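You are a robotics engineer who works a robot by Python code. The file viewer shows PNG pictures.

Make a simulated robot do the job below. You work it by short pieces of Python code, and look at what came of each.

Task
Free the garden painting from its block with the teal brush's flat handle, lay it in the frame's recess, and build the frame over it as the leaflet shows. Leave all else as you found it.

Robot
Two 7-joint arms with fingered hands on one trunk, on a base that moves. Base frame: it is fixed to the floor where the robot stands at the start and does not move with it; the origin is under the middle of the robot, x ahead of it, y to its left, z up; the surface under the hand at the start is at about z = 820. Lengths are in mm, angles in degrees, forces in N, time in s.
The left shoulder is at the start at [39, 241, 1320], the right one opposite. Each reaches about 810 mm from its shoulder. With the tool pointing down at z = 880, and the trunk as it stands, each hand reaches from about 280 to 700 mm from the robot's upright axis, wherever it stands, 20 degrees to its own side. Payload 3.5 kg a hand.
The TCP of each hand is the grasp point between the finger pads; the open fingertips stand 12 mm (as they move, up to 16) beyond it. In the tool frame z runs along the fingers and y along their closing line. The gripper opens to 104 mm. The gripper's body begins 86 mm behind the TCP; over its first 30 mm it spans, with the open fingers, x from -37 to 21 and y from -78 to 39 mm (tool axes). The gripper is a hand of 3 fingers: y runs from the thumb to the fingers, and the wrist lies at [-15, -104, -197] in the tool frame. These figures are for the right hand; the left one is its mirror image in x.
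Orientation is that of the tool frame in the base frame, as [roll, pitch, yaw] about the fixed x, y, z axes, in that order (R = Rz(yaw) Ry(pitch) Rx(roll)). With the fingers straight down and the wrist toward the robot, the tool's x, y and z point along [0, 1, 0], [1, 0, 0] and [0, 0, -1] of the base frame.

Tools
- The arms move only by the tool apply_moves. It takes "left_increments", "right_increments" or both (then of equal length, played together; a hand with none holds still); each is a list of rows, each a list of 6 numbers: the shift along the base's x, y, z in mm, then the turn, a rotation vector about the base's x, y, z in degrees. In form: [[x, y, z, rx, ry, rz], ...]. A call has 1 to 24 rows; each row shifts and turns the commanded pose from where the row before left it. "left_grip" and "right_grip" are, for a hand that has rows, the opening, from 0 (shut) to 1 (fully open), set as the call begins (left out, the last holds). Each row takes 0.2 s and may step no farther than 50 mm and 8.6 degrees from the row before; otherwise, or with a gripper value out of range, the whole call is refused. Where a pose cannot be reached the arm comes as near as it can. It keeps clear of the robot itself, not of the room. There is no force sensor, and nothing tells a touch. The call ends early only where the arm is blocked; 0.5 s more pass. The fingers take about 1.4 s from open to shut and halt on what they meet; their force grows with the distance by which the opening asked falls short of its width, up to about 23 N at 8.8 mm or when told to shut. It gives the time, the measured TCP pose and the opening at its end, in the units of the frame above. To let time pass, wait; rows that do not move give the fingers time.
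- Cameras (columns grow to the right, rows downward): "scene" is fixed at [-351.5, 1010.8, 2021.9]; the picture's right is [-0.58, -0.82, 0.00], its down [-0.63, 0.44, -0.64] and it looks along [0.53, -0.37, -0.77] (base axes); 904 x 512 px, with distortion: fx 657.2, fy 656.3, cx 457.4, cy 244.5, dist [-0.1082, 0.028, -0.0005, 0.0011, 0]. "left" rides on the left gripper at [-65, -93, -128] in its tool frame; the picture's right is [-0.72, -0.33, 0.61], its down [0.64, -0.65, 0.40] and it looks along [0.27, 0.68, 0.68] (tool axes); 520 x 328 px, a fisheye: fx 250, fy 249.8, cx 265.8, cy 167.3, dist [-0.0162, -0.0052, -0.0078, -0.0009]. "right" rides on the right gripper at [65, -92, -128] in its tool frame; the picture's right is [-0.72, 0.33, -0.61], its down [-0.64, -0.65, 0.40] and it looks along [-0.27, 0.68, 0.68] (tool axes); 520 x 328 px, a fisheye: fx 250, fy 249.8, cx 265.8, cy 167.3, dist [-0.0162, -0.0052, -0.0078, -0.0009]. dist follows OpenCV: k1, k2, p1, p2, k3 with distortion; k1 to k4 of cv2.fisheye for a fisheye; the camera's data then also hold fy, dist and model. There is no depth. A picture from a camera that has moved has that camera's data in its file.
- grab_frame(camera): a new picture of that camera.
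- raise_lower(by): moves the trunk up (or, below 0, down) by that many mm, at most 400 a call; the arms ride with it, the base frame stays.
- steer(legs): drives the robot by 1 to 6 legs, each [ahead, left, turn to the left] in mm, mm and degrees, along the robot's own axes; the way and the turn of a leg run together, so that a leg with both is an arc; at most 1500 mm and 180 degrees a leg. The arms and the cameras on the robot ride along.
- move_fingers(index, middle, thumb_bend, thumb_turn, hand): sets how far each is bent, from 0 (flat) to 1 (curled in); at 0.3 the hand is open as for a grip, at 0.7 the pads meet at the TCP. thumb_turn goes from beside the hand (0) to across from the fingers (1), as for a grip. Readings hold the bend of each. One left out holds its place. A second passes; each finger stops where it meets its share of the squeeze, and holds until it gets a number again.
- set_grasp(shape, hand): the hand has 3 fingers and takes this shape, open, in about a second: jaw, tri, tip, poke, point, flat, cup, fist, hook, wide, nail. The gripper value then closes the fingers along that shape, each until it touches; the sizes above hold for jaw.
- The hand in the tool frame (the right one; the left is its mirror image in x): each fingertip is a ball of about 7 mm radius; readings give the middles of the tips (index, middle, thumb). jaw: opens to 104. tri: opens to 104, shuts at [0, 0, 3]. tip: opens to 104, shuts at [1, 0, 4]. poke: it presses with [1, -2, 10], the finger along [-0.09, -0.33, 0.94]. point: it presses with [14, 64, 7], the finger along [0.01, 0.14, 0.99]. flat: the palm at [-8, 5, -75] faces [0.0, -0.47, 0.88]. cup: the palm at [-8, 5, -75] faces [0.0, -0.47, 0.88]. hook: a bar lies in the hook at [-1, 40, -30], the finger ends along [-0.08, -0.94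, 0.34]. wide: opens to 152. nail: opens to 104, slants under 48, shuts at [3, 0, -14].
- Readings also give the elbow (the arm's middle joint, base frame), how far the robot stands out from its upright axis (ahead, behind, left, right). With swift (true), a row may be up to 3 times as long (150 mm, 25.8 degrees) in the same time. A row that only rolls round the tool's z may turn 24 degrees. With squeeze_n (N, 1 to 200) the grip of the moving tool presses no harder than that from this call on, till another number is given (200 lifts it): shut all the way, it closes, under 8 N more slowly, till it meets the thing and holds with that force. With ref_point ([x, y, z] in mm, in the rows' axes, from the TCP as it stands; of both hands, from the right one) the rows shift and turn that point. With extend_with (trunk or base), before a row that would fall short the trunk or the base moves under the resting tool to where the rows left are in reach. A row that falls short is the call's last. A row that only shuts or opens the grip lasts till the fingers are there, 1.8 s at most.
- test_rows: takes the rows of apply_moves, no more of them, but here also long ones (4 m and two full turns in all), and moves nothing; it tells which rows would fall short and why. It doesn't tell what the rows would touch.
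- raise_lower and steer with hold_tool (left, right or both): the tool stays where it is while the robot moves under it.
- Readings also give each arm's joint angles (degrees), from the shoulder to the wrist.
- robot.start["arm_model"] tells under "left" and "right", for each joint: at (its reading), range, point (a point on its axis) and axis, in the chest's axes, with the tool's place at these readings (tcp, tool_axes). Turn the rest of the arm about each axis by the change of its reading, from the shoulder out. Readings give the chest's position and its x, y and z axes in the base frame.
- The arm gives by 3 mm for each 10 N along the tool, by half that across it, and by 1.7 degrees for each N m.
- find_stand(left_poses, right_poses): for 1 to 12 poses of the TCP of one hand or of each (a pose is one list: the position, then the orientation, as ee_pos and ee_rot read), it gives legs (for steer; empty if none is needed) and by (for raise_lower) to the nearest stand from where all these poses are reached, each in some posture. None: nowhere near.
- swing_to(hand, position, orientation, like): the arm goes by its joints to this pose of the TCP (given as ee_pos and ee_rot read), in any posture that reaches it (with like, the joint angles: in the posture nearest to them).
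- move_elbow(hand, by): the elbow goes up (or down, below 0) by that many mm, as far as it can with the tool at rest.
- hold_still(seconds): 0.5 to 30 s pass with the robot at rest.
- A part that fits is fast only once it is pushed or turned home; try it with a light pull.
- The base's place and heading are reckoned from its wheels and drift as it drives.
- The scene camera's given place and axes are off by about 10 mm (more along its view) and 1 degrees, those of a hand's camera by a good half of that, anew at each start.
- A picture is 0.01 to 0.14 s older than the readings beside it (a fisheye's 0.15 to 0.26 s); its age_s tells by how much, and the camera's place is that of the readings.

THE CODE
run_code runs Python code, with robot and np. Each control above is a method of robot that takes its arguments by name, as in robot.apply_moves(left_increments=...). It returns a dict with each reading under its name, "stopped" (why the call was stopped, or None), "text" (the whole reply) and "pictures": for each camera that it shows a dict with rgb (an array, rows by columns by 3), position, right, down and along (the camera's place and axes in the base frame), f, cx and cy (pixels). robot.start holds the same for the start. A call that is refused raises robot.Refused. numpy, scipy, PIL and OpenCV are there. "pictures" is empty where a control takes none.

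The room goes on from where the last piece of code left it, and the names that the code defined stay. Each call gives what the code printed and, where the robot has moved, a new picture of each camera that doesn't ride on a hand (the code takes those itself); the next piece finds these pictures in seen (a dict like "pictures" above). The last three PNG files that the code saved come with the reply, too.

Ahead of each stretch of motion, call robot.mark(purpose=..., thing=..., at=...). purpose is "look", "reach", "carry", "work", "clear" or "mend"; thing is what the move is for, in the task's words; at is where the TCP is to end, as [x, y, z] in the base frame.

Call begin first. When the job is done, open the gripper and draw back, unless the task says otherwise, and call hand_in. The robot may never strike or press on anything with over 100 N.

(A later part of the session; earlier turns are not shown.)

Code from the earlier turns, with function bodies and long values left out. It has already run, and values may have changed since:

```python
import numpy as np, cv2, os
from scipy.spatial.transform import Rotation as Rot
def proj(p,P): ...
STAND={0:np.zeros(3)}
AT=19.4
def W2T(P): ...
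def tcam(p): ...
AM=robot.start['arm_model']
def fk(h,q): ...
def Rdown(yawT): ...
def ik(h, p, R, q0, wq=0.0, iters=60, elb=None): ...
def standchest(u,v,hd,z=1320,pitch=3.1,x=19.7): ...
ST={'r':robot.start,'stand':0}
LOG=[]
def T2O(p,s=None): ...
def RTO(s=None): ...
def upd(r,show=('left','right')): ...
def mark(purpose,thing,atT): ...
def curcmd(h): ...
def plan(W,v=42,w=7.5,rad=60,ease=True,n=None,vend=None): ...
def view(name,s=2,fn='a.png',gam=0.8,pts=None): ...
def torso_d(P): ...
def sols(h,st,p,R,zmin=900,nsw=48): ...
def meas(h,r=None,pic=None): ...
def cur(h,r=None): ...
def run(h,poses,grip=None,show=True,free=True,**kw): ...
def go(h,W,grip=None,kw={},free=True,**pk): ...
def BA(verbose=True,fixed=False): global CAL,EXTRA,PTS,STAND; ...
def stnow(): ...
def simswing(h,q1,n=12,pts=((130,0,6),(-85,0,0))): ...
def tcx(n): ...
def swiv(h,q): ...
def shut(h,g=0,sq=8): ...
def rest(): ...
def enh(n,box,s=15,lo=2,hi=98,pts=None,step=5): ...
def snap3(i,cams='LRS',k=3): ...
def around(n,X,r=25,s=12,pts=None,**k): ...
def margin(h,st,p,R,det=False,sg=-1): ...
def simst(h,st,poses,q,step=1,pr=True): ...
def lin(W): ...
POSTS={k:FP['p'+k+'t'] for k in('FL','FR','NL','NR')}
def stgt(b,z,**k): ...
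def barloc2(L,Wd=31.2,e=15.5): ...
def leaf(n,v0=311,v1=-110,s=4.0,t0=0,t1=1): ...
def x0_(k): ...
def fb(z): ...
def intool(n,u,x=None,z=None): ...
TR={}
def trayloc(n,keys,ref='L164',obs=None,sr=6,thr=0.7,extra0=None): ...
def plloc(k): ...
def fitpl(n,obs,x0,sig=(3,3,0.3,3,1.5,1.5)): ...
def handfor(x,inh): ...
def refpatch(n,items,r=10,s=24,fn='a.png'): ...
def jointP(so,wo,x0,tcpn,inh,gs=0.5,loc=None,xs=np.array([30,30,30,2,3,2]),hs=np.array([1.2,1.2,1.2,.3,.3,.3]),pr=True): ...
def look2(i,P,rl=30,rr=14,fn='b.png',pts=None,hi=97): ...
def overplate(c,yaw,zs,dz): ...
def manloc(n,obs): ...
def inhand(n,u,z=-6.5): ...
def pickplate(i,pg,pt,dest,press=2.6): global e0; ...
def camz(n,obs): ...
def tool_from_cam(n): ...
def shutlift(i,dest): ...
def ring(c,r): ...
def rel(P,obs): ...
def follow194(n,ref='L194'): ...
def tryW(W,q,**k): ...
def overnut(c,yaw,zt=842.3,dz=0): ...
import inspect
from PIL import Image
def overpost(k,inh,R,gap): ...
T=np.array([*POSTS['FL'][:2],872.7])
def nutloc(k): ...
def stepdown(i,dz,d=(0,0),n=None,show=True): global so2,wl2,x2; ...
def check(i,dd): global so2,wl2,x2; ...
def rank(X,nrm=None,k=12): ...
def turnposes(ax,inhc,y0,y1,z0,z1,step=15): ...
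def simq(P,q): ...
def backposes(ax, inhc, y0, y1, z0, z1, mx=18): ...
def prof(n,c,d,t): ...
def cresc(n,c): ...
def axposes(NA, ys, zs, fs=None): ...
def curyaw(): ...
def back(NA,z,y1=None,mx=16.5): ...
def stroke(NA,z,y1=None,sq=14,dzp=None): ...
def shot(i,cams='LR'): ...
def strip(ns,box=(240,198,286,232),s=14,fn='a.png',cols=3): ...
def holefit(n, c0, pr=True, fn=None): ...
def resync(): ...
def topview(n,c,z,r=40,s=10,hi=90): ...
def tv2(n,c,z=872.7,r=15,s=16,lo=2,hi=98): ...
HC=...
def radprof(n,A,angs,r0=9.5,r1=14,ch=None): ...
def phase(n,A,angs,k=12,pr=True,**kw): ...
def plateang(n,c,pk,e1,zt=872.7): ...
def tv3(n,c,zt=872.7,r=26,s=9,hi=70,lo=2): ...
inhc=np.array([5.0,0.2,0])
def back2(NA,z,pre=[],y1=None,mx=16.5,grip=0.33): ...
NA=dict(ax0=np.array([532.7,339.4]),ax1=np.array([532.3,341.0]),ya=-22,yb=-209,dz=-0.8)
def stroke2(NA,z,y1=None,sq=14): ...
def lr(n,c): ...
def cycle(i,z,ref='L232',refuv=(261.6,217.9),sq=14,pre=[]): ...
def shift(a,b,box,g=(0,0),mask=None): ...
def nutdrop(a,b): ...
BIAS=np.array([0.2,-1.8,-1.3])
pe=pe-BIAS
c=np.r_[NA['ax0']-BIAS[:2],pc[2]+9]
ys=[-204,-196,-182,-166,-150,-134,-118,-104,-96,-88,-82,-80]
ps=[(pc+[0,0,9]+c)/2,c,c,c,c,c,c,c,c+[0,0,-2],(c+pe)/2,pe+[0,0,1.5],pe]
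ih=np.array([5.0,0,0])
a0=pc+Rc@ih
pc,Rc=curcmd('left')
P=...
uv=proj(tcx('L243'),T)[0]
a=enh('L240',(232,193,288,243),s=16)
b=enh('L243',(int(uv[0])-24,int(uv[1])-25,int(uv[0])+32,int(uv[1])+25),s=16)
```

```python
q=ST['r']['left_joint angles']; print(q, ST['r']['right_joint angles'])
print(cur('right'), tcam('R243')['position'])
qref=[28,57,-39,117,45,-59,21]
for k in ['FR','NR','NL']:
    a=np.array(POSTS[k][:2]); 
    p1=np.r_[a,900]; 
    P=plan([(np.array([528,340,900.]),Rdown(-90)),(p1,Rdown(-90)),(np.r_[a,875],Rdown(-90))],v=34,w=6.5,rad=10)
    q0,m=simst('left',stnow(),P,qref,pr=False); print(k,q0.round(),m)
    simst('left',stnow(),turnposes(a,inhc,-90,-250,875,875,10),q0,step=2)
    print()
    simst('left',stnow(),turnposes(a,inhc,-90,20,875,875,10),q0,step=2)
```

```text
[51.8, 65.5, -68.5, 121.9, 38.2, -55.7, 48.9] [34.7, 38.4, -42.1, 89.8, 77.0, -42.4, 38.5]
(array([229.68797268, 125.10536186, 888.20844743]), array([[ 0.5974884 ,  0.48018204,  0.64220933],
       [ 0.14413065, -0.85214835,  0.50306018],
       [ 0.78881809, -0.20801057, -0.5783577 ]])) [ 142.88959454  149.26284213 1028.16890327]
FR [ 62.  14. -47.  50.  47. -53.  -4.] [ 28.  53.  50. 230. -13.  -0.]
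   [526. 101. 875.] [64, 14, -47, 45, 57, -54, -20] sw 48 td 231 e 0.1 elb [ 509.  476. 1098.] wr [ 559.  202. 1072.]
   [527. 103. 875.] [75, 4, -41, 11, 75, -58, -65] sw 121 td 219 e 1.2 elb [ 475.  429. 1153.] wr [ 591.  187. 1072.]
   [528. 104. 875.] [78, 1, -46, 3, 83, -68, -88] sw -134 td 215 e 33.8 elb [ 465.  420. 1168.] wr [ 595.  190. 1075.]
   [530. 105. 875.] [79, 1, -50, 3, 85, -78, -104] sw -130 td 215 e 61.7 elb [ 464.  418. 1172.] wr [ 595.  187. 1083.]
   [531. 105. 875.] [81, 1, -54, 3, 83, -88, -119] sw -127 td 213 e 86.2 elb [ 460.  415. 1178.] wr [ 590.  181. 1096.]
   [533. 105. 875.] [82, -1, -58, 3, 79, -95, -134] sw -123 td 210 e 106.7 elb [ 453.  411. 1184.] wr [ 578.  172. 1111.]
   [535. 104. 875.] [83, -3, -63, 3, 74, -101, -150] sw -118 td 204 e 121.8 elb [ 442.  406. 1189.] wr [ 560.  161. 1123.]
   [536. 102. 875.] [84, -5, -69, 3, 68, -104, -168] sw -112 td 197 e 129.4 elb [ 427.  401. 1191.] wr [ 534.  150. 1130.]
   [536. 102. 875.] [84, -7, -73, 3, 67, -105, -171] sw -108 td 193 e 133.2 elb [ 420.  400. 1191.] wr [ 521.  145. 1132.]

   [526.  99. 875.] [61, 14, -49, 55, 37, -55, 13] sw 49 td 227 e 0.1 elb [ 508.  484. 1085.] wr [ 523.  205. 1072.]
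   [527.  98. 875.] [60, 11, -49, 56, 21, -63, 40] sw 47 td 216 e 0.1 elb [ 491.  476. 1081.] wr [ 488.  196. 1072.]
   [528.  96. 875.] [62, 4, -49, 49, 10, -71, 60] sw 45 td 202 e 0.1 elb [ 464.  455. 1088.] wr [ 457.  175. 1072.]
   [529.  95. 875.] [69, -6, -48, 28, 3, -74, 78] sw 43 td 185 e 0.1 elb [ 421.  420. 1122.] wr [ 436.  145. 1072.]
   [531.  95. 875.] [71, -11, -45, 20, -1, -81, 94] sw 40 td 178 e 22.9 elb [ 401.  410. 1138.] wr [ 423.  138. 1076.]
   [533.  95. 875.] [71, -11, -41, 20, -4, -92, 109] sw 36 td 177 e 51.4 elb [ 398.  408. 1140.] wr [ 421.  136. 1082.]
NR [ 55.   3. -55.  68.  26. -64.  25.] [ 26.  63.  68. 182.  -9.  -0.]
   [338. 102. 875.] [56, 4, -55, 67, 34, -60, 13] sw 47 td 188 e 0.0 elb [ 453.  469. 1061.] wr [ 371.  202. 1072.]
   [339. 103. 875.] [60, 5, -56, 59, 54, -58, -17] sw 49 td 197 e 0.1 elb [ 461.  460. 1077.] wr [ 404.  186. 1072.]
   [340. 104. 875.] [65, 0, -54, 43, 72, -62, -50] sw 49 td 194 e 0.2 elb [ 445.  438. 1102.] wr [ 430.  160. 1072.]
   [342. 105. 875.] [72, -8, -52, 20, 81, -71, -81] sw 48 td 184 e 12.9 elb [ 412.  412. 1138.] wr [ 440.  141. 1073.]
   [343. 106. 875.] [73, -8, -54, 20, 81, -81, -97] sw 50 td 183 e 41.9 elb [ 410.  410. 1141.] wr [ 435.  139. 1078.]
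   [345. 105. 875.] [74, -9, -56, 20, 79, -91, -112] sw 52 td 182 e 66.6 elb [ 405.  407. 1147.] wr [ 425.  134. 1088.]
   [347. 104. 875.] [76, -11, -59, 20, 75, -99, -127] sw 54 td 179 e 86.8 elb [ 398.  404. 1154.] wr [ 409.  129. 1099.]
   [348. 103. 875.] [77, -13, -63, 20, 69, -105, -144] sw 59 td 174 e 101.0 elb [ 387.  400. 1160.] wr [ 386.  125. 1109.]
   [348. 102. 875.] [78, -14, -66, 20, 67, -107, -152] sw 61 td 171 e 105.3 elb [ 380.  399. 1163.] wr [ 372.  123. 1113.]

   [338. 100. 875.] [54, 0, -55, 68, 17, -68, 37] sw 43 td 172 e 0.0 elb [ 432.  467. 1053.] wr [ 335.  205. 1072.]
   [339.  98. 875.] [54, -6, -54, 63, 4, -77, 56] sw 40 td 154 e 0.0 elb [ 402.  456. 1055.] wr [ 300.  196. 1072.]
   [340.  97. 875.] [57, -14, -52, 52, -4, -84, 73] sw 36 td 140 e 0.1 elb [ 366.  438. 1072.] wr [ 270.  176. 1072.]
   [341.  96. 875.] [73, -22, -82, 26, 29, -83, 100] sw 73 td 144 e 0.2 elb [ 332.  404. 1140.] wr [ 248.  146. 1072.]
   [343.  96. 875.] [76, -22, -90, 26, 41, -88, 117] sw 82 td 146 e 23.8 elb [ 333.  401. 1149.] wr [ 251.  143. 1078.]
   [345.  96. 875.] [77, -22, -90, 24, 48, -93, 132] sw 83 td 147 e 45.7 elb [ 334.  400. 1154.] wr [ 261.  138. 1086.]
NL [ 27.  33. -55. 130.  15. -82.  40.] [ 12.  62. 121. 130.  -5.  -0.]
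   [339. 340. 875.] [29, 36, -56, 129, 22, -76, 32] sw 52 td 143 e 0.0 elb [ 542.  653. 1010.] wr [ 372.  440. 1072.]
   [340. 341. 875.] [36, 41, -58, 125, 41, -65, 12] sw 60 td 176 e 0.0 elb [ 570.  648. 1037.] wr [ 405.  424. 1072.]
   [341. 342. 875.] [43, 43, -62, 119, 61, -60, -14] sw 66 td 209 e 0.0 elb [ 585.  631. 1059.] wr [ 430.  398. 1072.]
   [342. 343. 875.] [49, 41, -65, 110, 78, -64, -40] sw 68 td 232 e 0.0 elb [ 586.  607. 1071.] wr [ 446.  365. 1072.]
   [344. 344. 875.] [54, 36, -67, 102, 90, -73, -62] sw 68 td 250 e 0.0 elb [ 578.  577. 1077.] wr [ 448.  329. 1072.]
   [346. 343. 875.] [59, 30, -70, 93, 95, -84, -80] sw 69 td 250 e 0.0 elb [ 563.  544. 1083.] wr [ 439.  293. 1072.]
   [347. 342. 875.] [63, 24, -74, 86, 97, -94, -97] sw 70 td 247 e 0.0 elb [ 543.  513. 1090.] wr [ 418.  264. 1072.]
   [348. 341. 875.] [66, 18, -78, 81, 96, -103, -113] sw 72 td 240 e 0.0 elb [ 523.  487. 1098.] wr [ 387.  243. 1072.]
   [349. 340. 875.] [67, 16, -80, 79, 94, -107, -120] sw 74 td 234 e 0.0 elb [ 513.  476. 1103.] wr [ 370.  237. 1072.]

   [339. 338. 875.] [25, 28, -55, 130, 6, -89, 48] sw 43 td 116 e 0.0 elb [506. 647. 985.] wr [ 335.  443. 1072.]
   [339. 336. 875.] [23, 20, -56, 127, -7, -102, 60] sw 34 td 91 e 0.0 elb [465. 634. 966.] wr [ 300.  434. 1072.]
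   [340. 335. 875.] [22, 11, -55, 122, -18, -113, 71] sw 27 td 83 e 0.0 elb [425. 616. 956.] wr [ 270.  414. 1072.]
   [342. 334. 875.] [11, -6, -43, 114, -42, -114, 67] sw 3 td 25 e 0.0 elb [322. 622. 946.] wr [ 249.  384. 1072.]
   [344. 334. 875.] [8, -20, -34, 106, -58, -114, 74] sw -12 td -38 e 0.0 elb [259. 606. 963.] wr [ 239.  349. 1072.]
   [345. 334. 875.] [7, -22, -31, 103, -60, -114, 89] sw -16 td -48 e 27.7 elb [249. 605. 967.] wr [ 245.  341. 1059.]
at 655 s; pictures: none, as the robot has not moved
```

```python
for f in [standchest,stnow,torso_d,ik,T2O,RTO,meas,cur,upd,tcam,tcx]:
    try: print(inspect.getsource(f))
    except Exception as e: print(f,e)
r=ST['r']; print(stnow(), r['stands out'], r['trunk travel left (down, up)'], r['robot x, y, heading'], r['chest position'])
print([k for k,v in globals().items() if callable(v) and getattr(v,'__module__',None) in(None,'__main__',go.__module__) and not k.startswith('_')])
```

```text
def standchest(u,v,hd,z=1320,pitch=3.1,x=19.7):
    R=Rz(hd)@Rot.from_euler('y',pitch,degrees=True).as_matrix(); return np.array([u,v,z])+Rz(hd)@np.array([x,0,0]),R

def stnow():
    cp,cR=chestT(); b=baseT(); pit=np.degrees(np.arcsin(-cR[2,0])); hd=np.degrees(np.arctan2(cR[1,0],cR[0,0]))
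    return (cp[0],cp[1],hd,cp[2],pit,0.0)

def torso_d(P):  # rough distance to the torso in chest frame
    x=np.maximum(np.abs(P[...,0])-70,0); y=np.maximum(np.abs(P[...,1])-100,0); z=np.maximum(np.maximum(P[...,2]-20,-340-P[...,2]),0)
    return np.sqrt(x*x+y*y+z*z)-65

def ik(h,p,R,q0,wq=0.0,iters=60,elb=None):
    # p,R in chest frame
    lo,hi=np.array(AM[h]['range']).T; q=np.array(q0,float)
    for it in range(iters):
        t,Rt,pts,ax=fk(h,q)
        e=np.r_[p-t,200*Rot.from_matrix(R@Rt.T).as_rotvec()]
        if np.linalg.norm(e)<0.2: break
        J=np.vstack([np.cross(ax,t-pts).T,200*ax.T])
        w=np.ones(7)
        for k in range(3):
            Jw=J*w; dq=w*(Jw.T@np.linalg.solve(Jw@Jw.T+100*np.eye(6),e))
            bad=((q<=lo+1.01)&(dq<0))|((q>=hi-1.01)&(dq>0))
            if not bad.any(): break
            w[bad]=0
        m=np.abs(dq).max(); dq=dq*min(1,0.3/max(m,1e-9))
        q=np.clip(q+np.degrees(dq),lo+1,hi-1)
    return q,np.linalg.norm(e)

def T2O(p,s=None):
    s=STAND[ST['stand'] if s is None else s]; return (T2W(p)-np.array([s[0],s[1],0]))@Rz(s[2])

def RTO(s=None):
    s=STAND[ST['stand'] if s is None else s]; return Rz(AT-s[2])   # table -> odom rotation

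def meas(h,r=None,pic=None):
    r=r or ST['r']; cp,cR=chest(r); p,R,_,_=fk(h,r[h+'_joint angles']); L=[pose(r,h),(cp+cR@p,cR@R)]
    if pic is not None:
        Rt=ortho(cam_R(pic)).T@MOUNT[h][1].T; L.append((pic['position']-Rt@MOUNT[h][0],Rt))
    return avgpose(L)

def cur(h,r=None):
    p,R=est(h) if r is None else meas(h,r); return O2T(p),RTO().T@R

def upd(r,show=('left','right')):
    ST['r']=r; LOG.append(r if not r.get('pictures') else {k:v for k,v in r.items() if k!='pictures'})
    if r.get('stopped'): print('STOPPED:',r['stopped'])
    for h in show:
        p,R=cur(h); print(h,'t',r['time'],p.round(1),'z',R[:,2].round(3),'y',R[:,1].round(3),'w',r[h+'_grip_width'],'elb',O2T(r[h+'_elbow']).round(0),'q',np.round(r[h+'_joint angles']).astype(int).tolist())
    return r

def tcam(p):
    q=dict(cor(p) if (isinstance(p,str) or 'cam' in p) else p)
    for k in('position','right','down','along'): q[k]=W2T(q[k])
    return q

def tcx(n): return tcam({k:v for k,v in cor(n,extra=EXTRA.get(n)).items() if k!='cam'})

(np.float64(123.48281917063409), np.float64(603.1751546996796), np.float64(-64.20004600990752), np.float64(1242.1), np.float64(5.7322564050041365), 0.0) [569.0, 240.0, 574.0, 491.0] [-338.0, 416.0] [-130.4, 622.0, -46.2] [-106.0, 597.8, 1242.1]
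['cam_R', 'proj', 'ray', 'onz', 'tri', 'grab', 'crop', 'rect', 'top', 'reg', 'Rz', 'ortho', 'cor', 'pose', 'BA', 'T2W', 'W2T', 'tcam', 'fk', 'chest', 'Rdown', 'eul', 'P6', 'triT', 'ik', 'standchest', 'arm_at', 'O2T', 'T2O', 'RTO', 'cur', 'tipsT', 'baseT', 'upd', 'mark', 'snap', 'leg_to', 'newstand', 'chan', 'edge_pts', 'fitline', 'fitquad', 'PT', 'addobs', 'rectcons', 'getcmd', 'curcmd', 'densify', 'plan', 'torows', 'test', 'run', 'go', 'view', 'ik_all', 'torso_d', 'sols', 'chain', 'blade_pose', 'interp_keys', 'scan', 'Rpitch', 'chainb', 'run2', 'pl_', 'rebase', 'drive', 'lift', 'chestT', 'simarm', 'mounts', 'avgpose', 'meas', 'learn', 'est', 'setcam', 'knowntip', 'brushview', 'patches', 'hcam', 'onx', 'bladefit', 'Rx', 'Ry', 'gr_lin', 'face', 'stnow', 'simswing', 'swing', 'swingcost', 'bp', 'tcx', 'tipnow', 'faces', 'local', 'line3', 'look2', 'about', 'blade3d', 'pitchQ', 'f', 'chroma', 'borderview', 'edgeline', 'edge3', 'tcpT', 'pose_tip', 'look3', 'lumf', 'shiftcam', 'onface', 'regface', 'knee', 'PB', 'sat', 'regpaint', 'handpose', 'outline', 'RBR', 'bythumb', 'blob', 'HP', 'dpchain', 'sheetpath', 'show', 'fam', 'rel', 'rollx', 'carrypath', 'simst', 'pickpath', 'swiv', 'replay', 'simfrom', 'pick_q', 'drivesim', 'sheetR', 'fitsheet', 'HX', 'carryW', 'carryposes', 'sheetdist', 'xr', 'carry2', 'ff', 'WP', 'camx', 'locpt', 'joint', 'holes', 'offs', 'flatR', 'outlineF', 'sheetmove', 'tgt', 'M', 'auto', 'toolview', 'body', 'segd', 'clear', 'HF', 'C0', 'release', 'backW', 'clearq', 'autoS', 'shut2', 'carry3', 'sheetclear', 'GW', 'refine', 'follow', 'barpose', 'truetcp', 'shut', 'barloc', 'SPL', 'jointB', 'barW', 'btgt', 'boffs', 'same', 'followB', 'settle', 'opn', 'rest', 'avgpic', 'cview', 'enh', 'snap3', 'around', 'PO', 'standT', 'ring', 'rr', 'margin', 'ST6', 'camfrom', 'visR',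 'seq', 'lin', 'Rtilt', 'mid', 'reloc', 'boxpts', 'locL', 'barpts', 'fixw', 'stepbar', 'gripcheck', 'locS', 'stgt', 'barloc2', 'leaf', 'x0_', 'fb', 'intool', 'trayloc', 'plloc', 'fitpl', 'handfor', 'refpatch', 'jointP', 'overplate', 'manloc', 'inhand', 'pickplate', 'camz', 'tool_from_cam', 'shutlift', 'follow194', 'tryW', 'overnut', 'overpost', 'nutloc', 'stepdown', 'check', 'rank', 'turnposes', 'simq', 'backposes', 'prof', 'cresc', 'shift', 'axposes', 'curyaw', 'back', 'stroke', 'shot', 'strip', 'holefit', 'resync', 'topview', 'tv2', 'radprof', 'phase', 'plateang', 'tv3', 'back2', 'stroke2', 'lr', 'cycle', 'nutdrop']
at 655 s; pictures: none, as the robot has not moved
```

```python
print(STAND, AT)
seen_=[]
for r in LOG:
    if 'robot x, y, heading' in r:
        k=tuple(np.round(r['robot x, y, heading'],0))
        if not seen_ or np.abs(np.array(k)-seen_[-1]).max()>5: seen_.append(k); print(k, W2T(np.array([k[0],k[1],0])).round(), round(k[2]-AT,1), r['stands out'], r['chest position'][2])
```

```text
{0: array([0., 0., 0.]), 1: array([ 1.84172614,  3.62084082, -1.78207508]), 2: array([ 2.07154966,  5.95802626, -2.34831152]), 3: array([12.69217082, 12.70591939, -1.1594152 ]), 4: array([17.59161999, 12.18637468, -0.73653112]), 5: array([17.18469547, 10.09859181, -1.53877411]), 6: array([16.79452851, 12.73974784, -0.67475782]), 7: array([14.92703001, 11.33248028, -0.58457752]), 8: array([34.58678556, 14.48974076,  1.19713293])} 19.4
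(np.float64(132.0), np.float64(6.0), np.float64(56.0)) [126. -38.   0.] 36.6 [527.0, 240.0, 559.0, 305.0] 1321.4
(np.float64(163.0), np.float64(-14.0), np.float64(70.0)) [149. -67.   0.] 50.6 [557.0, 240.0, 434.0, 513.0] 1319.8
(np.float64(-368.0), np.float64(472.0), np.float64(34.0)) [-190.  567.    0.] 14.6 [557.0, 240.0, 379.0, 514.0] 1274.2
(np.float64(-145.0), np.float64(466.0), np.float64(21.0)) [ 18. 488.   0.] 1.6 [515.0, 240.0, 455.0, 345.0] 1275.6
(np.float64(107.0), np.float64(-6.0), np.float64(51.0)) [ 99. -41.   0.] 31.6 [499.0, 240.0, 363.0, 609.0] 1274.3
(np.float64(-23.0), np.float64(-59.0), np.float64(20.0)) [-41. -48.   0.] 0.6 [506.0, 240.0, 364.0, 612.0] 1274.7
(np.float64(-86.0), np.float64(138.0), np.float64(17.0)) [-35. 159.   0.] -2.4 [665.0, 240.0, 527.0, 510.0] 1244.2
(np.float64(-130.0), np.float64(622.0), np.float64(-46.0)) [ 84. 630.   0.] -65.4 [606.0, 240.0, 379.0, 511.0] 1243.0
at 655 s; pictures: none, as the robot has not moved
```

```python
import time
def stof(u,v,hd): return (u+34.1*np.cos(np.radians(hd)),v+34.1*np.sin(np.radians(hd)),hd,1242.1,5.73,0.0)
lo_,hi_=np.array(AM['left']['range']).T
def okq(q,e):
    pts=fk('left',q)[2]; td=min(torso_d(pts[3]*(1-t)+pts[5]*t) for t in(0,.33,.66,1))
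    return e<1 and np.minimum(q-lo_,hi_-q).min()>7 and q[3]>28 and abs(q[5])>15 and q[1]<84 and td>100
def yawrange(st,k,q0=(42,55,-55,98,85,-57,-41),z=875):
    cp,cR=standchest(*st); S=cp+cR@fk('left',q0)[2][1]; a=np.array(POSTS[k][:2]); yc=np.degrees(np.arctan2(a[1]-S[1],a[0]-S[0]))-50
    def pz(y): R=Rdown(y); p=np.r_[a,z]-R@inhc; return cR.T@(p-cp),cR.T@R
    qc,e=ik('left',*pz(yc),q0)
    if not okq(qc,e): return None
    out=[]
    for s in(1,-1):
        q=qc; y=yc
        while abs(y-yc)<200:
            q2,e=ik('left',*pz(y+8*s),q)
            if not okq(q2,e): break
            q=q2; y+=8*s
        out.append(round(y))
    return out[0],out[1],out[0]-out[1],round(np.linalg.norm(a-S[:2])),round(swiv('left',qc))
t0=time.time()
for u,v,hd in [(107.6,633.4,-64.2),(107,500,-64),(107,433,-64),(107,380,-64),(107,330,-64),(130,433,-64),(130,400,-50),(130,350,-50),(130,300,-50),(130,300,-35),(130,250,-35),(130,200,-20),(100,150,0),(130,450,-75)]:
    print((u,v,hd),{k:yawrange(stof(u,v,hd),k) for k in['FR','NR','NL']})
print(time.time()-t0)
```

```text
(107.6, 633.4, -64.2) {'FR': None, 'NR': (-36, -148, 112, 589, 55), 'NL': (-69, -253, 184, 351, 66)}
(107, 500, -64) {'FR': (-6, -174, 168, 493, 66), 'NR': (-36, -236, 200, 456, 62), 'NL': None}
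(107, 433, -64) {'FR': (-19, -219, 200, 431, 73), 'NR': (-53, -245, 192, 389, 64), 'NL': None}
(107, 380, -64) {'FR': (-23, -223, 200, 384, 80), 'NR': (-77, -253, 176, 336, 67), 'NL': None}
(107, 330, -64) {'FR': (-27, -219, 192, 341, 89), 'NR': (-125, -261, 136, 286, 71), 'NL': None}
(130, 433, -64) {'FR': (-22, -222, 200, 422, 72), 'NR': (-56, -248, 192, 390, 63), 'NL': None}
(130, 400, -50) {'FR': (-20, -212, 192, 452, 65), 'NR': (-77, -245, 168, 413, 59), 'NL': None}
(130, 350, -50) {'FR': (-25, -217, 192, 406, 69), 'NR': (-101, -245, 144, 363, 61), 'NL': None}
(130, 300, -50) {'FR': (-22, -222, 200, 362, 74), 'NR': (-117, -253, 136, 313, 62), 'NL': None}
(130, 300, -35) {'FR': (-13, -213, 200, 426, 63), 'NR': (-103, -239, 136, 367, 57), 'NL': None}
(130, 250, -35) {'FR': (-17, -209, 192, 384, 67), 'NR': (-118, -246, 128, 317, 59), 'NL': None}
(130, 200, -20) {'FR': (-3, -203, 200, 408, 63), 'NR': (-117, -229, 112, 317, 56), 'NL': None}
(100, 150, 0) {'FR': (16, -160, 176, 476, 59), 'NR': (-99, -211, 112, 346, 55), 'NL': None}
(130, 450, -75) {'FR': (-29, -221, 192, 392, 84), 'NR': (-57, -257, 200, 361, 69), 'NL': None}
1.17799711227417
at 655 s; pictures: none, as the robot has not moved
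```

```python
for u,v,hd in [(107.6,633.4,-64.2),(107,500,-64),(107,470,-64),(125,480,-58),(130,470,-55)]:
    st=stof(u,v,hd); o={}
    for k,y in [('N3',-38),('N3',-10),('N2',-38),('N2',0),('N1',8),('N1',-20)]:
        p,R=overnut(TR[k],y); m,qq,E=margin('left',st,p+[0,0,20],R,det=True); o[k+str(y)]=(round(m),None if qq is None else qq.round().astype(int).tolist())
    print((u,v,hd),o,{k:yawrange(st,k) for k in['FR','NR']})
```

```text
(107.6, 633.4, -64.2) {'N3-38': (45, [0, 40, 51, 75, 44, -69, -24]), 'N3-10': (45, [-4, 40, 42, 84, 25, -68, 18]), 'N2-38': (44, [-7, 41, 59, 73, 51, -69, -31]), 'N20': (46, [-11, 38, 50, 86, 23, -69, 24]), 'N18': (48, [38, 26, 68, 68, -20, -65, -2]), 'N1-20': (43, [63, 30, 101, 63, -30, -64, -63])} {'FR': None, 'NR': (-36, -148, 112, 589, 55)}
(107, 500, -64) {'N3-38': (42, [-7, 42, 70, 64, 51, -73, -45]), 'N3-10': (48, [-12, 37, 64, 79, 35, -66, -3]), 'N2-38': (34, [-2, 45, 86, 54, 42, -80, -61]), 'N20': (48, [-11, 35, 73, 76, 29, -67, -4]), 'N18': (43, [51, 37, 100, 63, -30, -59, -37]), 'N1-20': (32, [57, 48, 114, 52, -31, -66, -74])} {'FR': (-6, -174, 168, 493, 66), 'NR': (-36, -236, 200, 456, 62)}
(107, 470, -64) {'N3-38': (40, [-10, 44, 73, 60, 54, -73, -49]), 'N3-10': (47, [-9, 36, 71, 75, 34, -68, -13]), 'N2-38': (26, [29, 54, 119, 46, -8, -86, -88]), 'N20': (48, [-14, 37, 77, 72, 33, -65, -8]), 'N18': (40, [48, 40, 103, 60, -28, -59, -39]), 'N1-20': (26, [52, 53, 118, 46, -30, -66, -75])} {'FR': (-13, -197, 184, 465, 69), 'NR': (-44, -244, 200, 426, 63)}
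(125, 480, -58) {'N3-38': (42, [-8, 43, 60, 69, 56, -71, -40]), 'N3-10': (47, [-7, 36, 58, 82, 33, -68, -3]), 'N2-38': (40, [-7, 44, 71, 60, 55, -75, -53]), 'N20': (48, [-13, 37, 64, 80, 32, -66, 1]), 'N18': (48, [43, 29, 86, 68, -19, -65, -28]), 'N1-20': (38, [58, 40, 105, 58, -25, -70, -73])} {'FR': (-7, -175, 168, 493, 63), 'NR': (-38, -230, 192, 461, 60)}
(130, 470, -55) {'N3-38': (42, [-4, 43, 56, 70, 55, -71, -40]), 'N3-10': (47, [-4, 36, 54, 83, 32, -68, -4]), 'N2-38': (40, [-4, 44, 67, 60, 54, -75, -53]), 'N20': (48, [-9, 37, 60, 80, 31, -67, 1]), 'N18': (48, [46, 27, 84, 68, -20, -64, -29]), 'N1-20': (38, [66, 38, 108, 58, -33, -68, -78])} {'FR': (-8, -176, 168, 495, 62), 'NR': (-38, -230, 192, 463, 59)}
at 655 s; pictures: none, as the robot has not moved
```

```python
q=ST['r']['left_joint angles']; print(swiv('left',q))
pg,Rg=overnut(TR['N3'],-40); off=np.array([-2.4,-1.1,0.8]); ph=pg-off+[0,0,34]; print(ph)
for y1,y2,z1 in [(-65,-45,885),(-55,-30,885),(-45,-10,880)]:
    W=[((630,390,900),Rdown(y1)),((780,500,z1),Rdown(y2)),(ph,Rg)]
    P,m,Q=tryW(W,q,v=36,w=6.5,rad=40,vend=9); print(y1,y2,z1,len(P),m,Q[:,1].max().round(),Q[-1].round())
Qs,E=sols('left',stnow(),ph,Rg,zmin=930,nsw=36)
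for qq in Qs:
    if qq[5]<0 and qq[1]<90 and abs(qq[2])<100: print(qq.round().astype(int).tolist(),round(swiv('left',qq)))
```

```text
84.56930842666131
[882.3215885  648.63809778 876.1       ]
-65 -45 885 17 [ 22.  10.  76. 264. -20.  -0.] 98.0 [ 46.  98. -86.  76. 128. -12. -20.]
-55 -30 885 18 [ 21.   9.  76. 260. -25.  -0.] 99.0 [ 42.  98. -83.  76. 129. -12. -22.]
-45 -10 880 20 [ 21.   8.  76. 257. -27.  -0.] 99.0 [ 40.  98. -81.  76. 131. -11. -23.]
[-25, 58, 38, 76, 69, -50, -10] 65
[-32, 63, 36, 76, 75, -44, -7] 75
[-40, 68, 36, 76, 81, -37, -5] 85
[-51, 72, 37, 76, 88, -31, -4] 95
[58, 26, 95, 76, -18, -85, -79] -65
[51, 25, 90, 76, -10, -86, -72] -55
[45, 25, 85, 76, -3, -87, -66] -45
[38, 26, 80, 76, 4, -87, -60] -35
[32, 28, 74, 76, 12, -86, -53] -25
[25, 29, 69, 76, 19, -84, -47] -15
[19, 32, 64, 76, 26, -82, -41] -5
[13, 35, 60, 76, 33, -79, -36] 5
[7, 38, 55, 76, 39, -75, -30] 15
[0, 41, 51, 76, 46, -71, -26] 25
[-6, 45, 47, 76, 52, -66, -21] 35
[-12, 49, 44, 76, 58, -61, -17] 45
[-18, 54, 41, 76, 63, -55, -13] 55
at 655 s; pictures: none, as the robot has not moved
```

```python
for q1 in ([-25,58,38,76,69,-50,-10],[-12,49,44,76,58,-61,-17],[-40,68,36,76,81,-37,-5]):
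    print(q1); simswing('left',q1,n=7,pts=((0,30,10),))
    pn=np.r_[POSTS['NL'][:2],891]-Rdown(-62)@inhc
    for W in ([(ph+[0,0,-18],Rg),((780,560,885),Rdown(-42)),((610,400,897),Rdown(-50)),((460,345,902),Rdown(-58)),(pn+[0,0,12],Rdown(-62)),(pn,Rdown(-62))],):
        P=plan([(ph,Rg),(ph+[0,0,-34],Rg)]+[(np.array(a,float),b) for a,b in W],v=34,w=6.5,rad=20)
        qe,m=simst('left',stnow(),P,q1,pr=False); print('   ->',qe.round(),m,round(swiv('left',qe)))
        qe2,m=simst('left',stnow(),turnposes(POSTS['NL'],inhc,-62,-240,875,875,8),qe,pr=False); print('   turn',qe2.round(),m)
```

```text
[-25, 58, 38, 76, 69, -50, -10]
0.0 [530. 342. 901.] [-0.  0. -1.] [[535.0, 313.0, 891.0]] elb [ 636.  701. 1144.]
0.17 [578. 337. 896.] [-0.02 -0.01 -1.  ] [[585.0, 308.0, 886.0]] elb [ 627.  716. 1124.]
0.33 [637. 351. 888.] [-0.05 -0.01 -1.  ] [[646.0, 323.0, 878.0]] elb [ 617.  736. 1107.]
0.5 [702. 390. 877.] [-0.06 -0.02 -1.  ] [[714.0, 362.0, 867.0]] elb [ 605.  761. 1096.]
0.67 [768. 453. 867.] [-0.07 -0.02 -1.  ] [[784.0, 428.0, 856.0]] elb [ 592.  791. 1091.]
0.83 [829. 541. 864.] [-0.05 -0.01 -1.  ] [[848.0, 518.0, 853.0]] elb [ 578.  822. 1093.]
1.0 [879. 648. 875.] [-0.01  0.   -1.  ] [[902.0, 629.0, 865.0]] elb [ 564.  854. 1104.]
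   -> [  19.   16.  -50.  130.   -9. -103.   52.] [10. 48. 73. 85. -9. -0.] 28
   turn [  63.   17.  -73.   81.   92. -107. -112.] [  8.  65.  81.  93. -10.  -0.]
[-12, 49, 44, 76, 58, -61, -17]
0.0 [530. 342. 901.] [-0.  0. -1.] [[535.0, 313.0, 891.0]] elb [ 636.  701. 1144.]
0.17 [585. 319. 916.] [ 0.03 -0.04 -1.  ] [[592.0, 290.0, 908.0]] elb [ 627.  706. 1123.]
0.33 [650. 322. 924.] [ 0.04 -0.07 -1.  ] [[660.0, 293.0, 916.0]] elb [ 617.  719. 1102.]
0.5 [722. 356. 921.] [ 0.04 -0.07 -1.  ] [[735.0, 329.0, 914.0]] elb [ 604.  737. 1084.]
0.67 [791. 424. 909.] [ 0.03 -0.05 -1.  ] [[807.0, 398.0, 901.0]] elb [ 588.  762. 1070.]
0.83 [846. 522. 891.] [ 0.01 -0.03 -1.  ] [[866.0, 499.0, 882.0]] elb [ 570.  793. 1061.]
1.0 [881. 647. 877.] [-0.   -0.01 -1.  ] [[904.0, 627.0, 868.0]] elb [ 550.  827. 1060.]
   -> [  11.    9.  -42.  130.  -16. -101.   39.] [12. 59. 73. 67. -9. -0.] 15
   turn [  57.   16.  -65.   81.   86. -112. -112.] [ 3. 74. 81. 76. -8. -0.]
[-40, 68, 36, 76, 81, -37, -5]
0.0 [530. 342. 901.] [-0.  0. -1.] [[535.0, 313.0, 891.0]] elb [ 636.  701. 1144.]
0.17 [573. 354. 880.] [-0.07  0.02 -1.  ] [[580.0, 326.0, 869.0]] elb [ 627.  726. 1126.]
0.33 [627. 382. 861.] [-0.13  0.02 -0.99] [[637.0, 354.0, 849.0]] elb [ 617.  754. 1116.]
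0.5 [689. 426. 847.] [-0.15  0.01 -0.99] [[702.0, 400.0, 835.0]] elb [ 607.  784. 1114.]
0.67 [756. 487. 842.] [-0.14 -0.01 -0.99] [[772.0, 462.0, 830.0]] elb [ 598.  813. 1120.]
0.83 [822. 560. 853.] [-0.08 -0.02 -1.  ] [[842.0, 538.0, 842.0]] elb [ 590.  840. 1134.]
1.0 [886. 641. 883.] [ 0.02 -0.02 -1.  ] [[909.0, 621.0, 874.0]] elb [ 583.  863. 1156.]
   -> [  27.   22.  -57.  130.   -3. -104.   61.] [  9.  34.  73.  98. -16.  -0.] 38
   turn [  67.   19.  -80.   81.   97. -102. -113.] [ 13.  58.  81. 106. -11.  -0.]
at 655 s; pictures: none, as the robot has not moved
```

```python
pc,Rc=resync()
Qs,E=sols('left',stnow(),pc,Rc,zmin=930,nsw=72)
pn=np.r_[POSTS['NL'][:2],891]-Rdown(-62)@inhc
for qq,el in zip(Qs,E):
    s=swiv('left',qq)
    if qq[5]<0 and qq[1]<90 and qq[2]<0 and 58<s<86:
        W=[((630,390,900),Rdown(-65)),((780,500,885),Rdown(-45)),(ph,Rg)]
        P,m,Q=tryW(W,qq,v=36,w=6.5,rad=40,vend=9)
        W=[(ph+[0,0,-18],Rg),((780,560,885),Rdown(-42)),((610,400,897),Rdown(-50)),((460,345,902),Rdown(-58)),(pn+[0,0,12],Rdown(-62)),(pn,Rdown(-62))]
        P2=plan([(ph,Rg),(ph+[0,0,-34],Rg)]+[(np.array(a,float),b) for a,b in W],v=34,w=6.5,rad=20)
        qe,m2=simst('left',stnow(),P2,Q[-1],pr=False)
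        qe2,m3=simst('left',stnow(),turnposes(POSTS['NL'],inhc,-62,-240,875,875,8),qe,pr=False)
        print(round(s),np.round(el),qq.round(),'|',m,Q[:,1].max().round(),Q[-1].round(),'|',m2,qe.round(),'|',m3)
```

```text
62 [ 593.  717. 1063.] [ 23.  53. -32. 122.  37. -68.  31.] | [ 22.   2.  76. 258. -13.  -0.] 105.0 [-19. 105. -40.  76.  42.  10.  82.] | [  9.   0.  73. 108. -16.  -0.] [  39.   27.  -69.  130.    5. -104.   74.] | [ 14.  48.  81. 112. -13.  -0.]
67 [ 605.  716. 1080.] [ 28.  56. -38. 122.  38. -65.  35.] | [ 22.   3.  76. 262.  -8.  -0.] 106.0 [-24. 106. -38.  76.  53.  12.  73.] | [ 10.   0.  73. 108. -22.  -0.] [  44.   28.  -74.  130.    8. -103.   80.] | [ 14.  43.  81. 112. -13.  -0.]
72 [ 615.  713. 1098.] [ 33.  60. -45. 122.  38. -63.  39.] | [ 22.   5.  76. 265. -18.  -0.] 110.0 [-33. 110. -36.  76.  68.  17.  64.] | [ 11.   0.  73. 108. -30.  -0.] [  48.   29.  -78.  130.   11. -103.   83.] | [ 14.  39.  81. 112. -14.  -0.]
77 [ 625.  709. 1116.] [ 39.  62. -53. 122.  38. -60.  43.] | [ 22.   6.  76. 265. -30.  -0.] 100.0 [ 36.  98. -78.  76. 134. -11. -25.] | [   1.    1.   73.  154.  -39. -108.] [-65. 146.  19. 137. 163.  52. -24.] | [   1.    2.  113.  167.  -19. -103.]
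82 [ 632.  704. 1135.] [ 47.  65. -63. 122.  38. -57.  47.] | [ 22.   9.  76. 265. -22.  -0.] 99.0 [ 42.  98. -82.  76. 130. -12. -22.] | [ 11.   5.  73. 108. -46.  -0.] [  49.   30.  -79.  130.   12. -103.   85.] | [ 14.  38.  81. 112. -15.  -0.]
at 655 s; pictures: none, as the robot has not moved
```

```python
cands=[qq for qq in Qs if qq[5]<0 and qq[1]<90 and qq[2]<0 and 55<swiv('left',qq)<86]+[np.array(ST['r']['left_joint angles'])]
for yp,y1,y2 in [(0,-50,-8),(0,-40,5),(15,-45,5)]:
  pg,Rg=overnut(TR['N3'],yp); ph=pg-off+[0,0,30]
  for qq in cands:
        W=[((630,390,898),Rdown(y1)),((765,490,885),Rdown(y2)),(ph,Rg)]
        P,m,Q=tryW(W,qq,v=36,w=7.5,rad=40,vend=9)
        W=[(ph+[0,0,-14],Rg),((770,510,882),Rdown(y2)),((610,385,897),Rdown(-42)),((460,345,902),Rdown(-58)),(pn+[0,0,12],Rdown(-62)),(pn,Rdown(-62))]
        P2=plan([(ph,Rg),(ph+[0,0,-30],Rg)]+[(np.array(a,float),b) for a,b in W],v=34,w=6.5,rad=20)
        qe,m2=simst('left',stnow(),P2,Q[-1],pr=False)
        qe2,m3=simst('left',stnow(),turnposes(POSTS['NL'],inhc,-62,-240,875,875,8),qe,pr=False)
        print(yp,y1,y2,round(swiv('left',qq)),'|',m,Q[:,1].max().round(),Q[-1].round(),'|',m2,qe.round(),'|',m3)
```

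```text
0 -50 -8 57 | [ 22.  62.  86. 250.  -6.  -0.] 59.0 [-22.  59.  29.  86.  34. -62.  55.] | [ 9. 59. 84. 93. -6. -0.] [  24.   20.  -55.  130.   -5. -104.   57.] | [ 11.  61.  81. 101. -10.  -0.]
0 -50 -8 62 | [ 22.  56.  86. 254.  -9.  -0.] 70.0 [-31.  67.  27.  86.  39. -56.  64.] | [ 9. 53. 84. 99. -8. -0.] [  28.   22.  -58.  130.   -2. -104.   62.] | [ 14.  57.  81. 107. -11.  -0.]
0 -50 -8 67 | [ 22.  28.  86. 258. -13.  -0.] 103.0 [-18. 103. -30.  86.  47. -28. 106.] | [  9.  30.  84. 101. -13.  -0.] [  29.   23.  -60.  130.   -1. -104.   64.] | [ 14.  56.  81. 109. -11.  -0.]
0 -50 -8 72 | [ 22.  33.  86. 261.  -7.  -0.] 98.0 [ -0.  98. -41.  86.  48. -33.  98.] | [  9.  33.  84. 107.  -7.  -0.] [  33.   25.  -64.  130.    2. -104.   68.] | [ 14.  53.  81. 112. -12.  -0.]
0 -50 -8 77 | [ 22.  35.  86. 261.  -6.  -0.] 97.0 [ 15.  97. -53.  86.  48. -35.  95.] | [  9.  35.  84. 108.  -6.  -0.] [  38.   27.  -69.  130.    5. -104.   74.] | [ 14.  48.  81. 112. -13.  -0.]
0 -50 -8 82 | [ 22.  36.  86. 261.  -6.  -0.] 96.0 [ 28.  96. -65.  86.  48. -36.  92.] | [ 10.  35.  84. 108.  -6.  -0.] [  45.   29.  -75.  130.    9. -103.   81.] | [ 14.  42.  81. 112. -14.  -0.]
0 -50 -8 85 | [ 22.  37.  86. 261.  -6.  -0.] 95.0 [ 35.  95. -70.  86.  48. -37.  92.] | [ 11.  36.  84. 108.  -6.  -0.] [  48.   29.  -79.  130.   11. -103.   84.] | [ 14.  39.  81. 112. -15.  -0.]
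0 -40 5 57 | [ 21.  63.  86. 248.  -6.  -0.] 58.0 [-20.  58.  29.  86.  33. -63.  53.] | [ 9. 60. 84. 92. -6. -0.] [  24.   19.  -54.  130.   -6. -104.   57.] | [ 11.  61.  81. 100. -10.  -0.]
0 -40 5 62 | [ 21.  58.  86. 252.  -8.  -0.] 66.0 [-28.  65.  27.  86.  37. -58.  61.] | [ 9. 56. 84. 98. -8. -0.] [  27.   22.  -58.  130.   -3. -104.   61.] | [ 13.  58.  81. 106. -11.  -0.]
0 -40 5 67 | [ 21.  50.  86. 256. -18.  -0.] 81.0 [-42.  74.  28.  86.  42. -50.  72.] | [  9.  47.  84. 103. -17.  -0.] [  30.   23.  -61.  130.   -1. -104.   65.] | [ 14.  55.  81. 110. -11.  -0.]
0 -40 5 72 | [ 21.  32.  86. 258. -10.  -0.] 100.0 [ -6. 100. -37.  86.  48. -32. 100.] | [  9.  33.  84. 106. -10.  -0.] [  33.   25.  -63.  130.    1. -104.   68.] | [ 14.  53.  81. 112. -12.  -0.]
0 -40 5 77 | [ 21.  34.  86. 258.  -9.  -0.] 97.0 [ 11.  97. -50.  86.  48. -34.  95.] | [  9.  34.  84. 108.  -8.  -0.] [  38.   27.  -68.  130.    5. -104.   74.] | [ 14.  48.  81. 112. -12.  -0.]
0 -40 5 82 | [ 21.  36.  86. 258.  -8.  -0.] 96.0 [ 26.  96. -63.  86.  48. -36.  93.] | [ 10.  35.  84. 108.  -8.  -0.] [  44.   29.  -75.  130.    9. -103.   80.] | [ 14.  43.  81. 112. -14.  -0.]
0 -40 5 85 | [ 21.  37.  86. 258.  -7.  -0.] 96.0 [ 32.  96. -68.  86.  48. -37.  92.] | [ 11.  36.  84. 108.  -7.  -0.] [  48.   29.  -78.  130.   11. -103.   84.] | [ 14.  39.  81. 112. -14.  -0.]
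15 -45 5 57 | [ 21.  71.  85. 249.  -6.  -0.] 57.0 [-12.  57.  24.  85.  25. -73.  67.] | [ 9. 71. 83. 92. -5. -0.] [  24.   19.  -54.  130.   -6. -104.   57.] | [ 11.  61.  81. 100. -10.  -0.]
15 -45 5 62 | [ 21.  69.  85. 253.  -6.  -0.] 65.0 [-19.  65.  20.  85.  32. -69.  76.] | [ 9. 67. 83. 98. -5. -0.] [  27.   22.  -58.  130.   -3. -104.   61.] | [ 13.  58.  81. 106. -11.  -0.]
15 -45 5 67 | [ 22.  60.  85. 257. -11.  -0.] 82.0 [-33.  79.  16.  85.  42. -60.  90.] | [  9.  56.  83. 103. -11.  -0.] [  30.   23.  -61.  130.   -0. -104.   65.] | [ 14.  55.  81. 111. -11.  -0.]
15 -45 5 72 | [ 22.  48.  85. 259.  -7.  -0.] 94.0 [ -2.  94. -32.  85.  50. -48. 103.] | [  9.  49.  83. 107.  -6.  -0.] [  33.   25.  -64.  130.    2. -104.   68.] | [ 14.  53.  81. 112. -12.  -0.]
15 -45 5 77 | [ 22.  50.  85. 259.  -7.  -0.] 93.0 [ 14.  93. -47.  85.  49. -50. 102.] | [  9.  49.  83. 108.  -6.  -0.] [  38.   27.  -69.  130.    5. -104.   74.] | [ 14.  48.  81. 112. -13.  -0.]
15 -45 5 82 | [ 22.  50.  85. 259.  -7.  -0.] 92.0 [ 28.  92. -60.  85.  49. -50. 101.] | [ 10.  49.  83. 108.  -6.  -0.] [  45.   29.  -75.  130.    9. -103.   80.] | [ 14.  42.  81. 112. -14.  -0.]
15 -45 5 85 | [ 22.  51.  85. 259.  -6.  -0.] 92.0 [ 35.  92. -66.  85.  49. -51. 101.] | [ 11.  49.  83. 108.  -6.  -0.] [  48.   29.  -78.  130.   11. -103.   84.] | [ 14.  39.  81. 112. -15.  -0.]
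at 655 s; pictures: none, as the robot has not moved
```

```python
pg,Rg=overnut(TR['N3'],0); ph=pg-off+[0,0,28]
mark('reach','nut',pg-off)
r=robot.move_elbow(hand='left',by=-82); upd(r,('left',)); q=r['left_joint angles']; print(swiv('left',q)); resync()
W=[((630,390,898),Rdown(-42)),((765,490,885),Rdown(0)),(ph+[-8,-25,3],Rg),(ph,Rg)]
P,m,Q=tryW(W,q,v=36,w=7.5,rad=40,vend=9); print(len(P),m,Q[:,1].max(),Q[-1].round())
if Q[:,1].max()<80:
    run('left',P,grip=0.31); rest(); snap3(244,'L',k=4); EXTRA['L244']=EXTRA['L204']; view('L244',3,'a.png')
    Image.fromarray(around('L244',TR['N3'],r=45,s=11,pts=np.array([TR['N3'],TR['N1'],TR['N2'],[911,644.5,836.4],[911,652.5,836.4],TR['rg2NL'],TR['rg2NR']]))).save('b.png')
```

```text
left t 656.5 [528.6 342.6 900. ] z [-0.004  0.    -1.   ] y [ 0.173 -0.985 -0.001] w 39.5 elb [ 595.  718. 1071.] q [24, 54, -33, 122, 37, -67, 32]
63.49479333694387
20 [ 22.  55.  86. 253.  -8.  -0.] 70.21755254649625 [-32.  68.  26.  86.  39. -55.  65.]
left t 660.8 [884.  648.5 870.1] z [ 0.     0.004 -1.   ] y [1.    0.005 0.   ] w 31.7 elb [ 584.  851. 1131.] q [-28, 66, 26, 85, 37, -57, 62]
   err [0.3 0.5 0. ] [ 0.3  -0.02  0.35]
at 661 s; pictures: scene, a.png, b.png
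```

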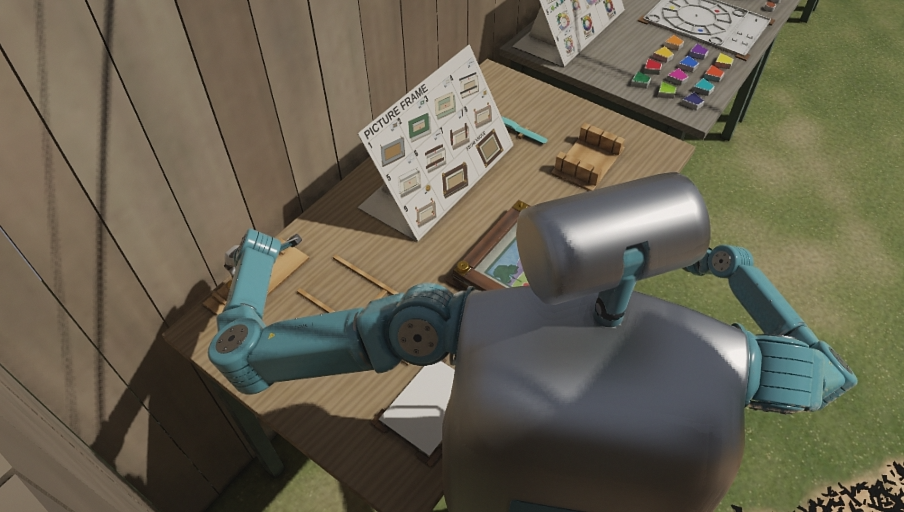

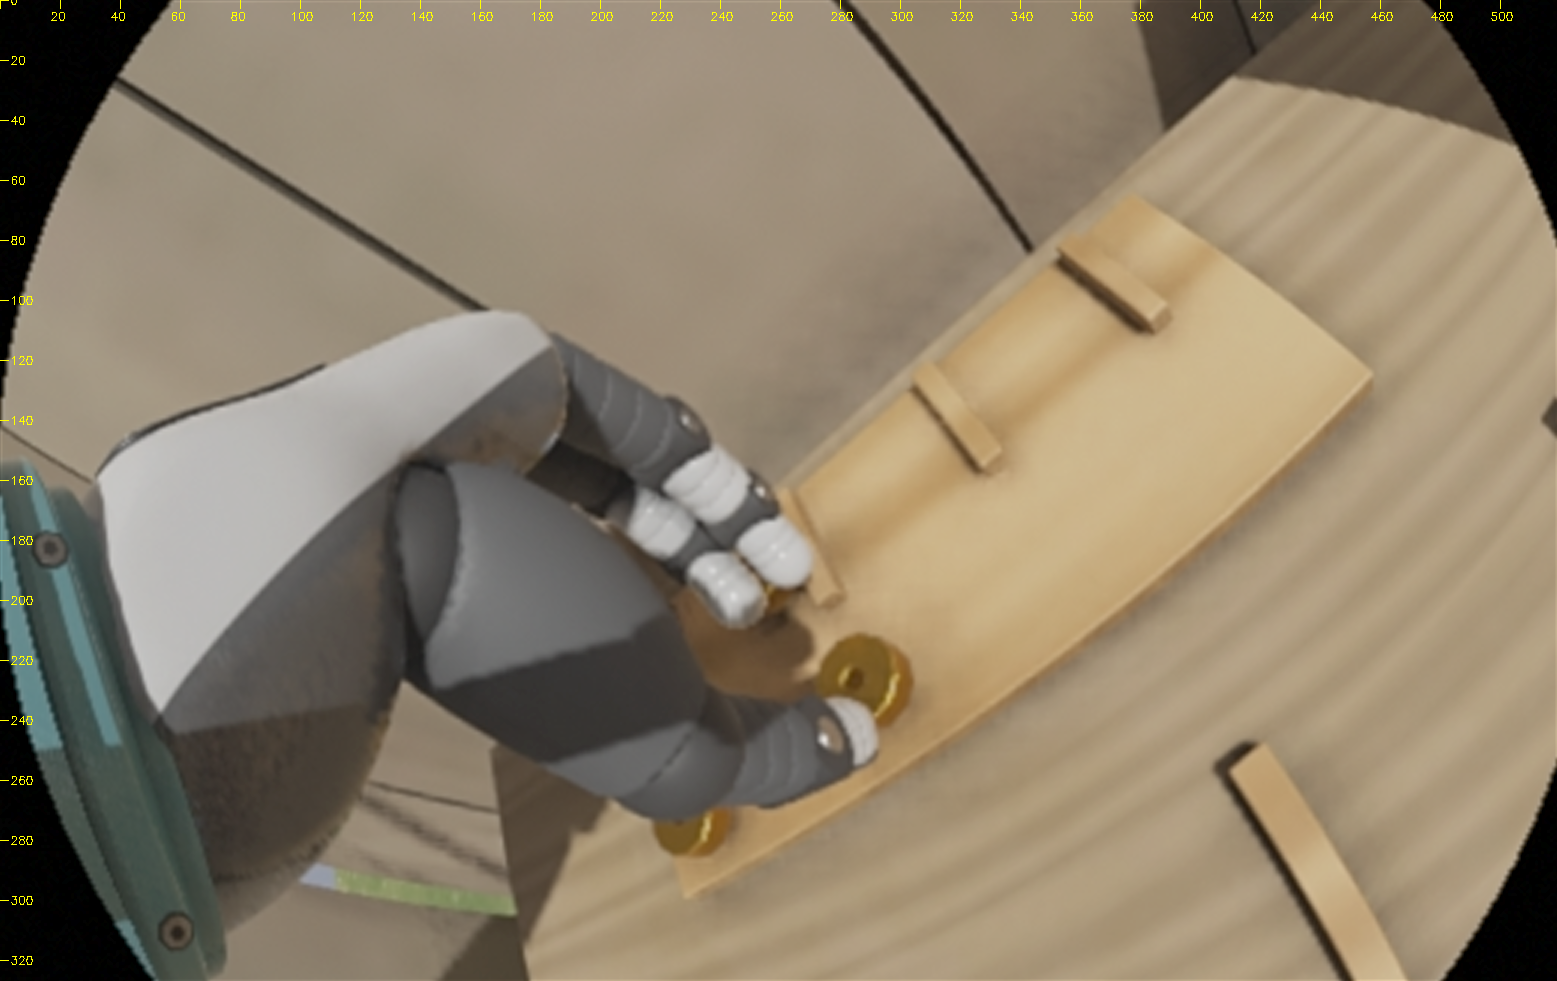

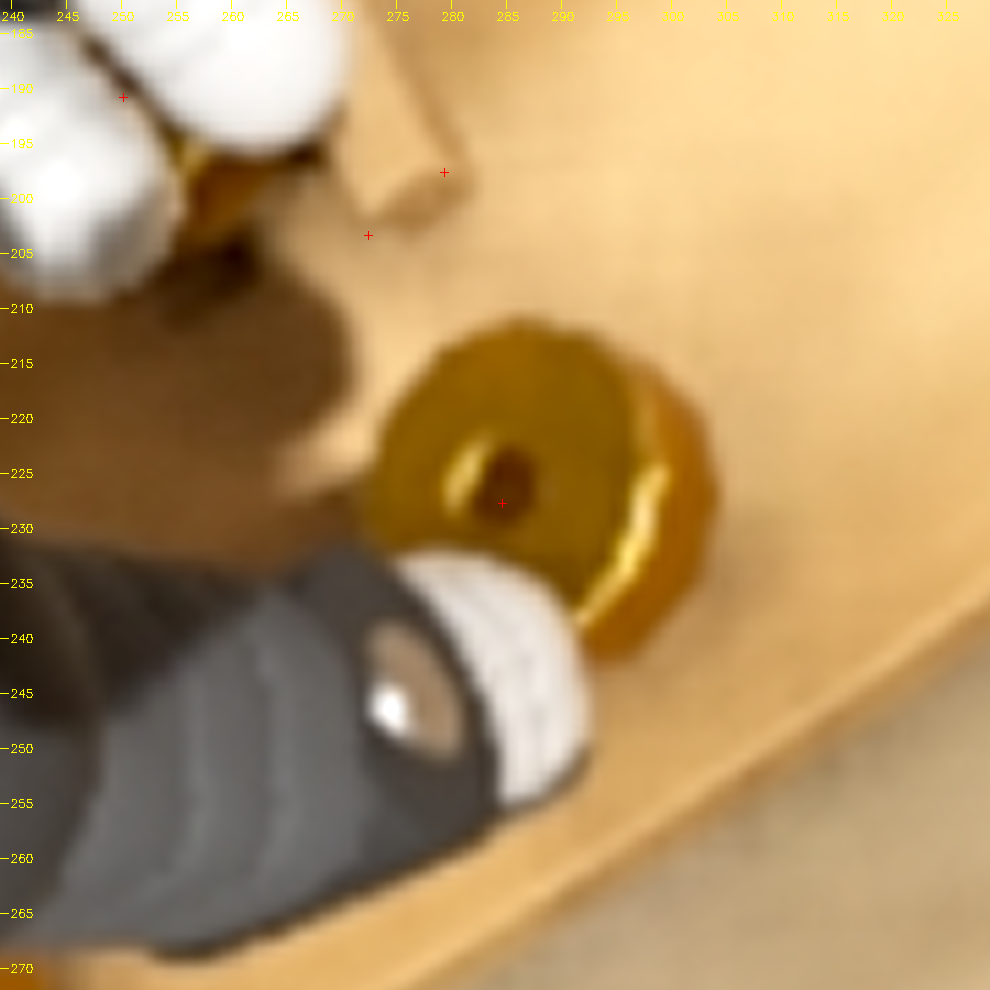

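```python
refpatch('L244',[TR[k] for k in['tFR','tNR','rg1NR','rg1NL','rg2NR','rg2NL','rg2FR','rg2FL']])
```

```text
Traceback (most recent call last):
  File "code518", line 1, in <module>
    refpatch('L244',[TR[k] for k in['tFR','tNR','rg1NR','rg1NL','rg2NR','rg2NL','rg2FR','rg2FL']])
    ~~~~~~~~^^^^^^^^^^^^^^^^^^^^^^^^^^^^^^^^^^^^^^^^^^^^^^^^^^^^^^^^^^^^^^^^^^^^^^^^^^^^^^^^^^^^^^
  File "code398", line 4, in refpatch
    X=WP(k); uv=proj(tcx(n),X)[0]
  File "code228", line 2, in WP
    def WP(k): return FP[k] if k in FP else (PT(k) if isinstance(k,str) else np.array(k,float))
                               ^^^^^^^
TypeError: unhashable type: 'numpy.ndarray'
at 661 s; pictures: none, as the robot has not moved
```

```python
refpatch('L244',[tuple(TR[k]) for k in['tFR','tNR','rg1NR','rg1NL','rg2NR','rg2NL','rg2FR','rg2FL']])
print(); print([proj(tcx('L244'),TR[k])[0].round(1).tolist() for k in['tFR','tNR','rg1NR','rg1NL','rg2NR','rg2NL','rg2FR','rg2FL']])
```

```text
(np.float64(957.1051085684712), np.float64(498.93409055258894), np.float64(828.7)) [377.5  65.5] (np.float64(857.8919440155455), np.float64(499.9634299445355), np.float64(828.7)) [458. 126.] (np.float64(910.4744376695467), np.float64(525.400077188973), np.float64(836.4)) [389.2 102.5] (np.float64(910.2563706208398), np.float64(533.2185824688747), np.float64(836.4)) [382.7 108.8] (np.float64(911.113543299948), np.float64(585.5213915258681), np.float64(836.4)) [333.9 151.2] (np.float64(911.1777797449441), np.float64(592.3711630803946), np.float64(836.4)) [327.4 156.8] (np.float64(952.5581609823805), np.float64(584.8377051471948), np.float64(836.4)) [310.6 122.1] (np.float64(953.2534197557015), np.float64(592.9686479402716), np.float64(836.4)) [303.6 127.7] 
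[[377.5, 65.5], [458.0, 126.0], [389.2, 102.5], [382.7, 108.8], [333.9, 151.2], [327.4, 156.8], [310.6, 122.1], [303.6, 127.7]]
at 661 s; pictures: a.png
```

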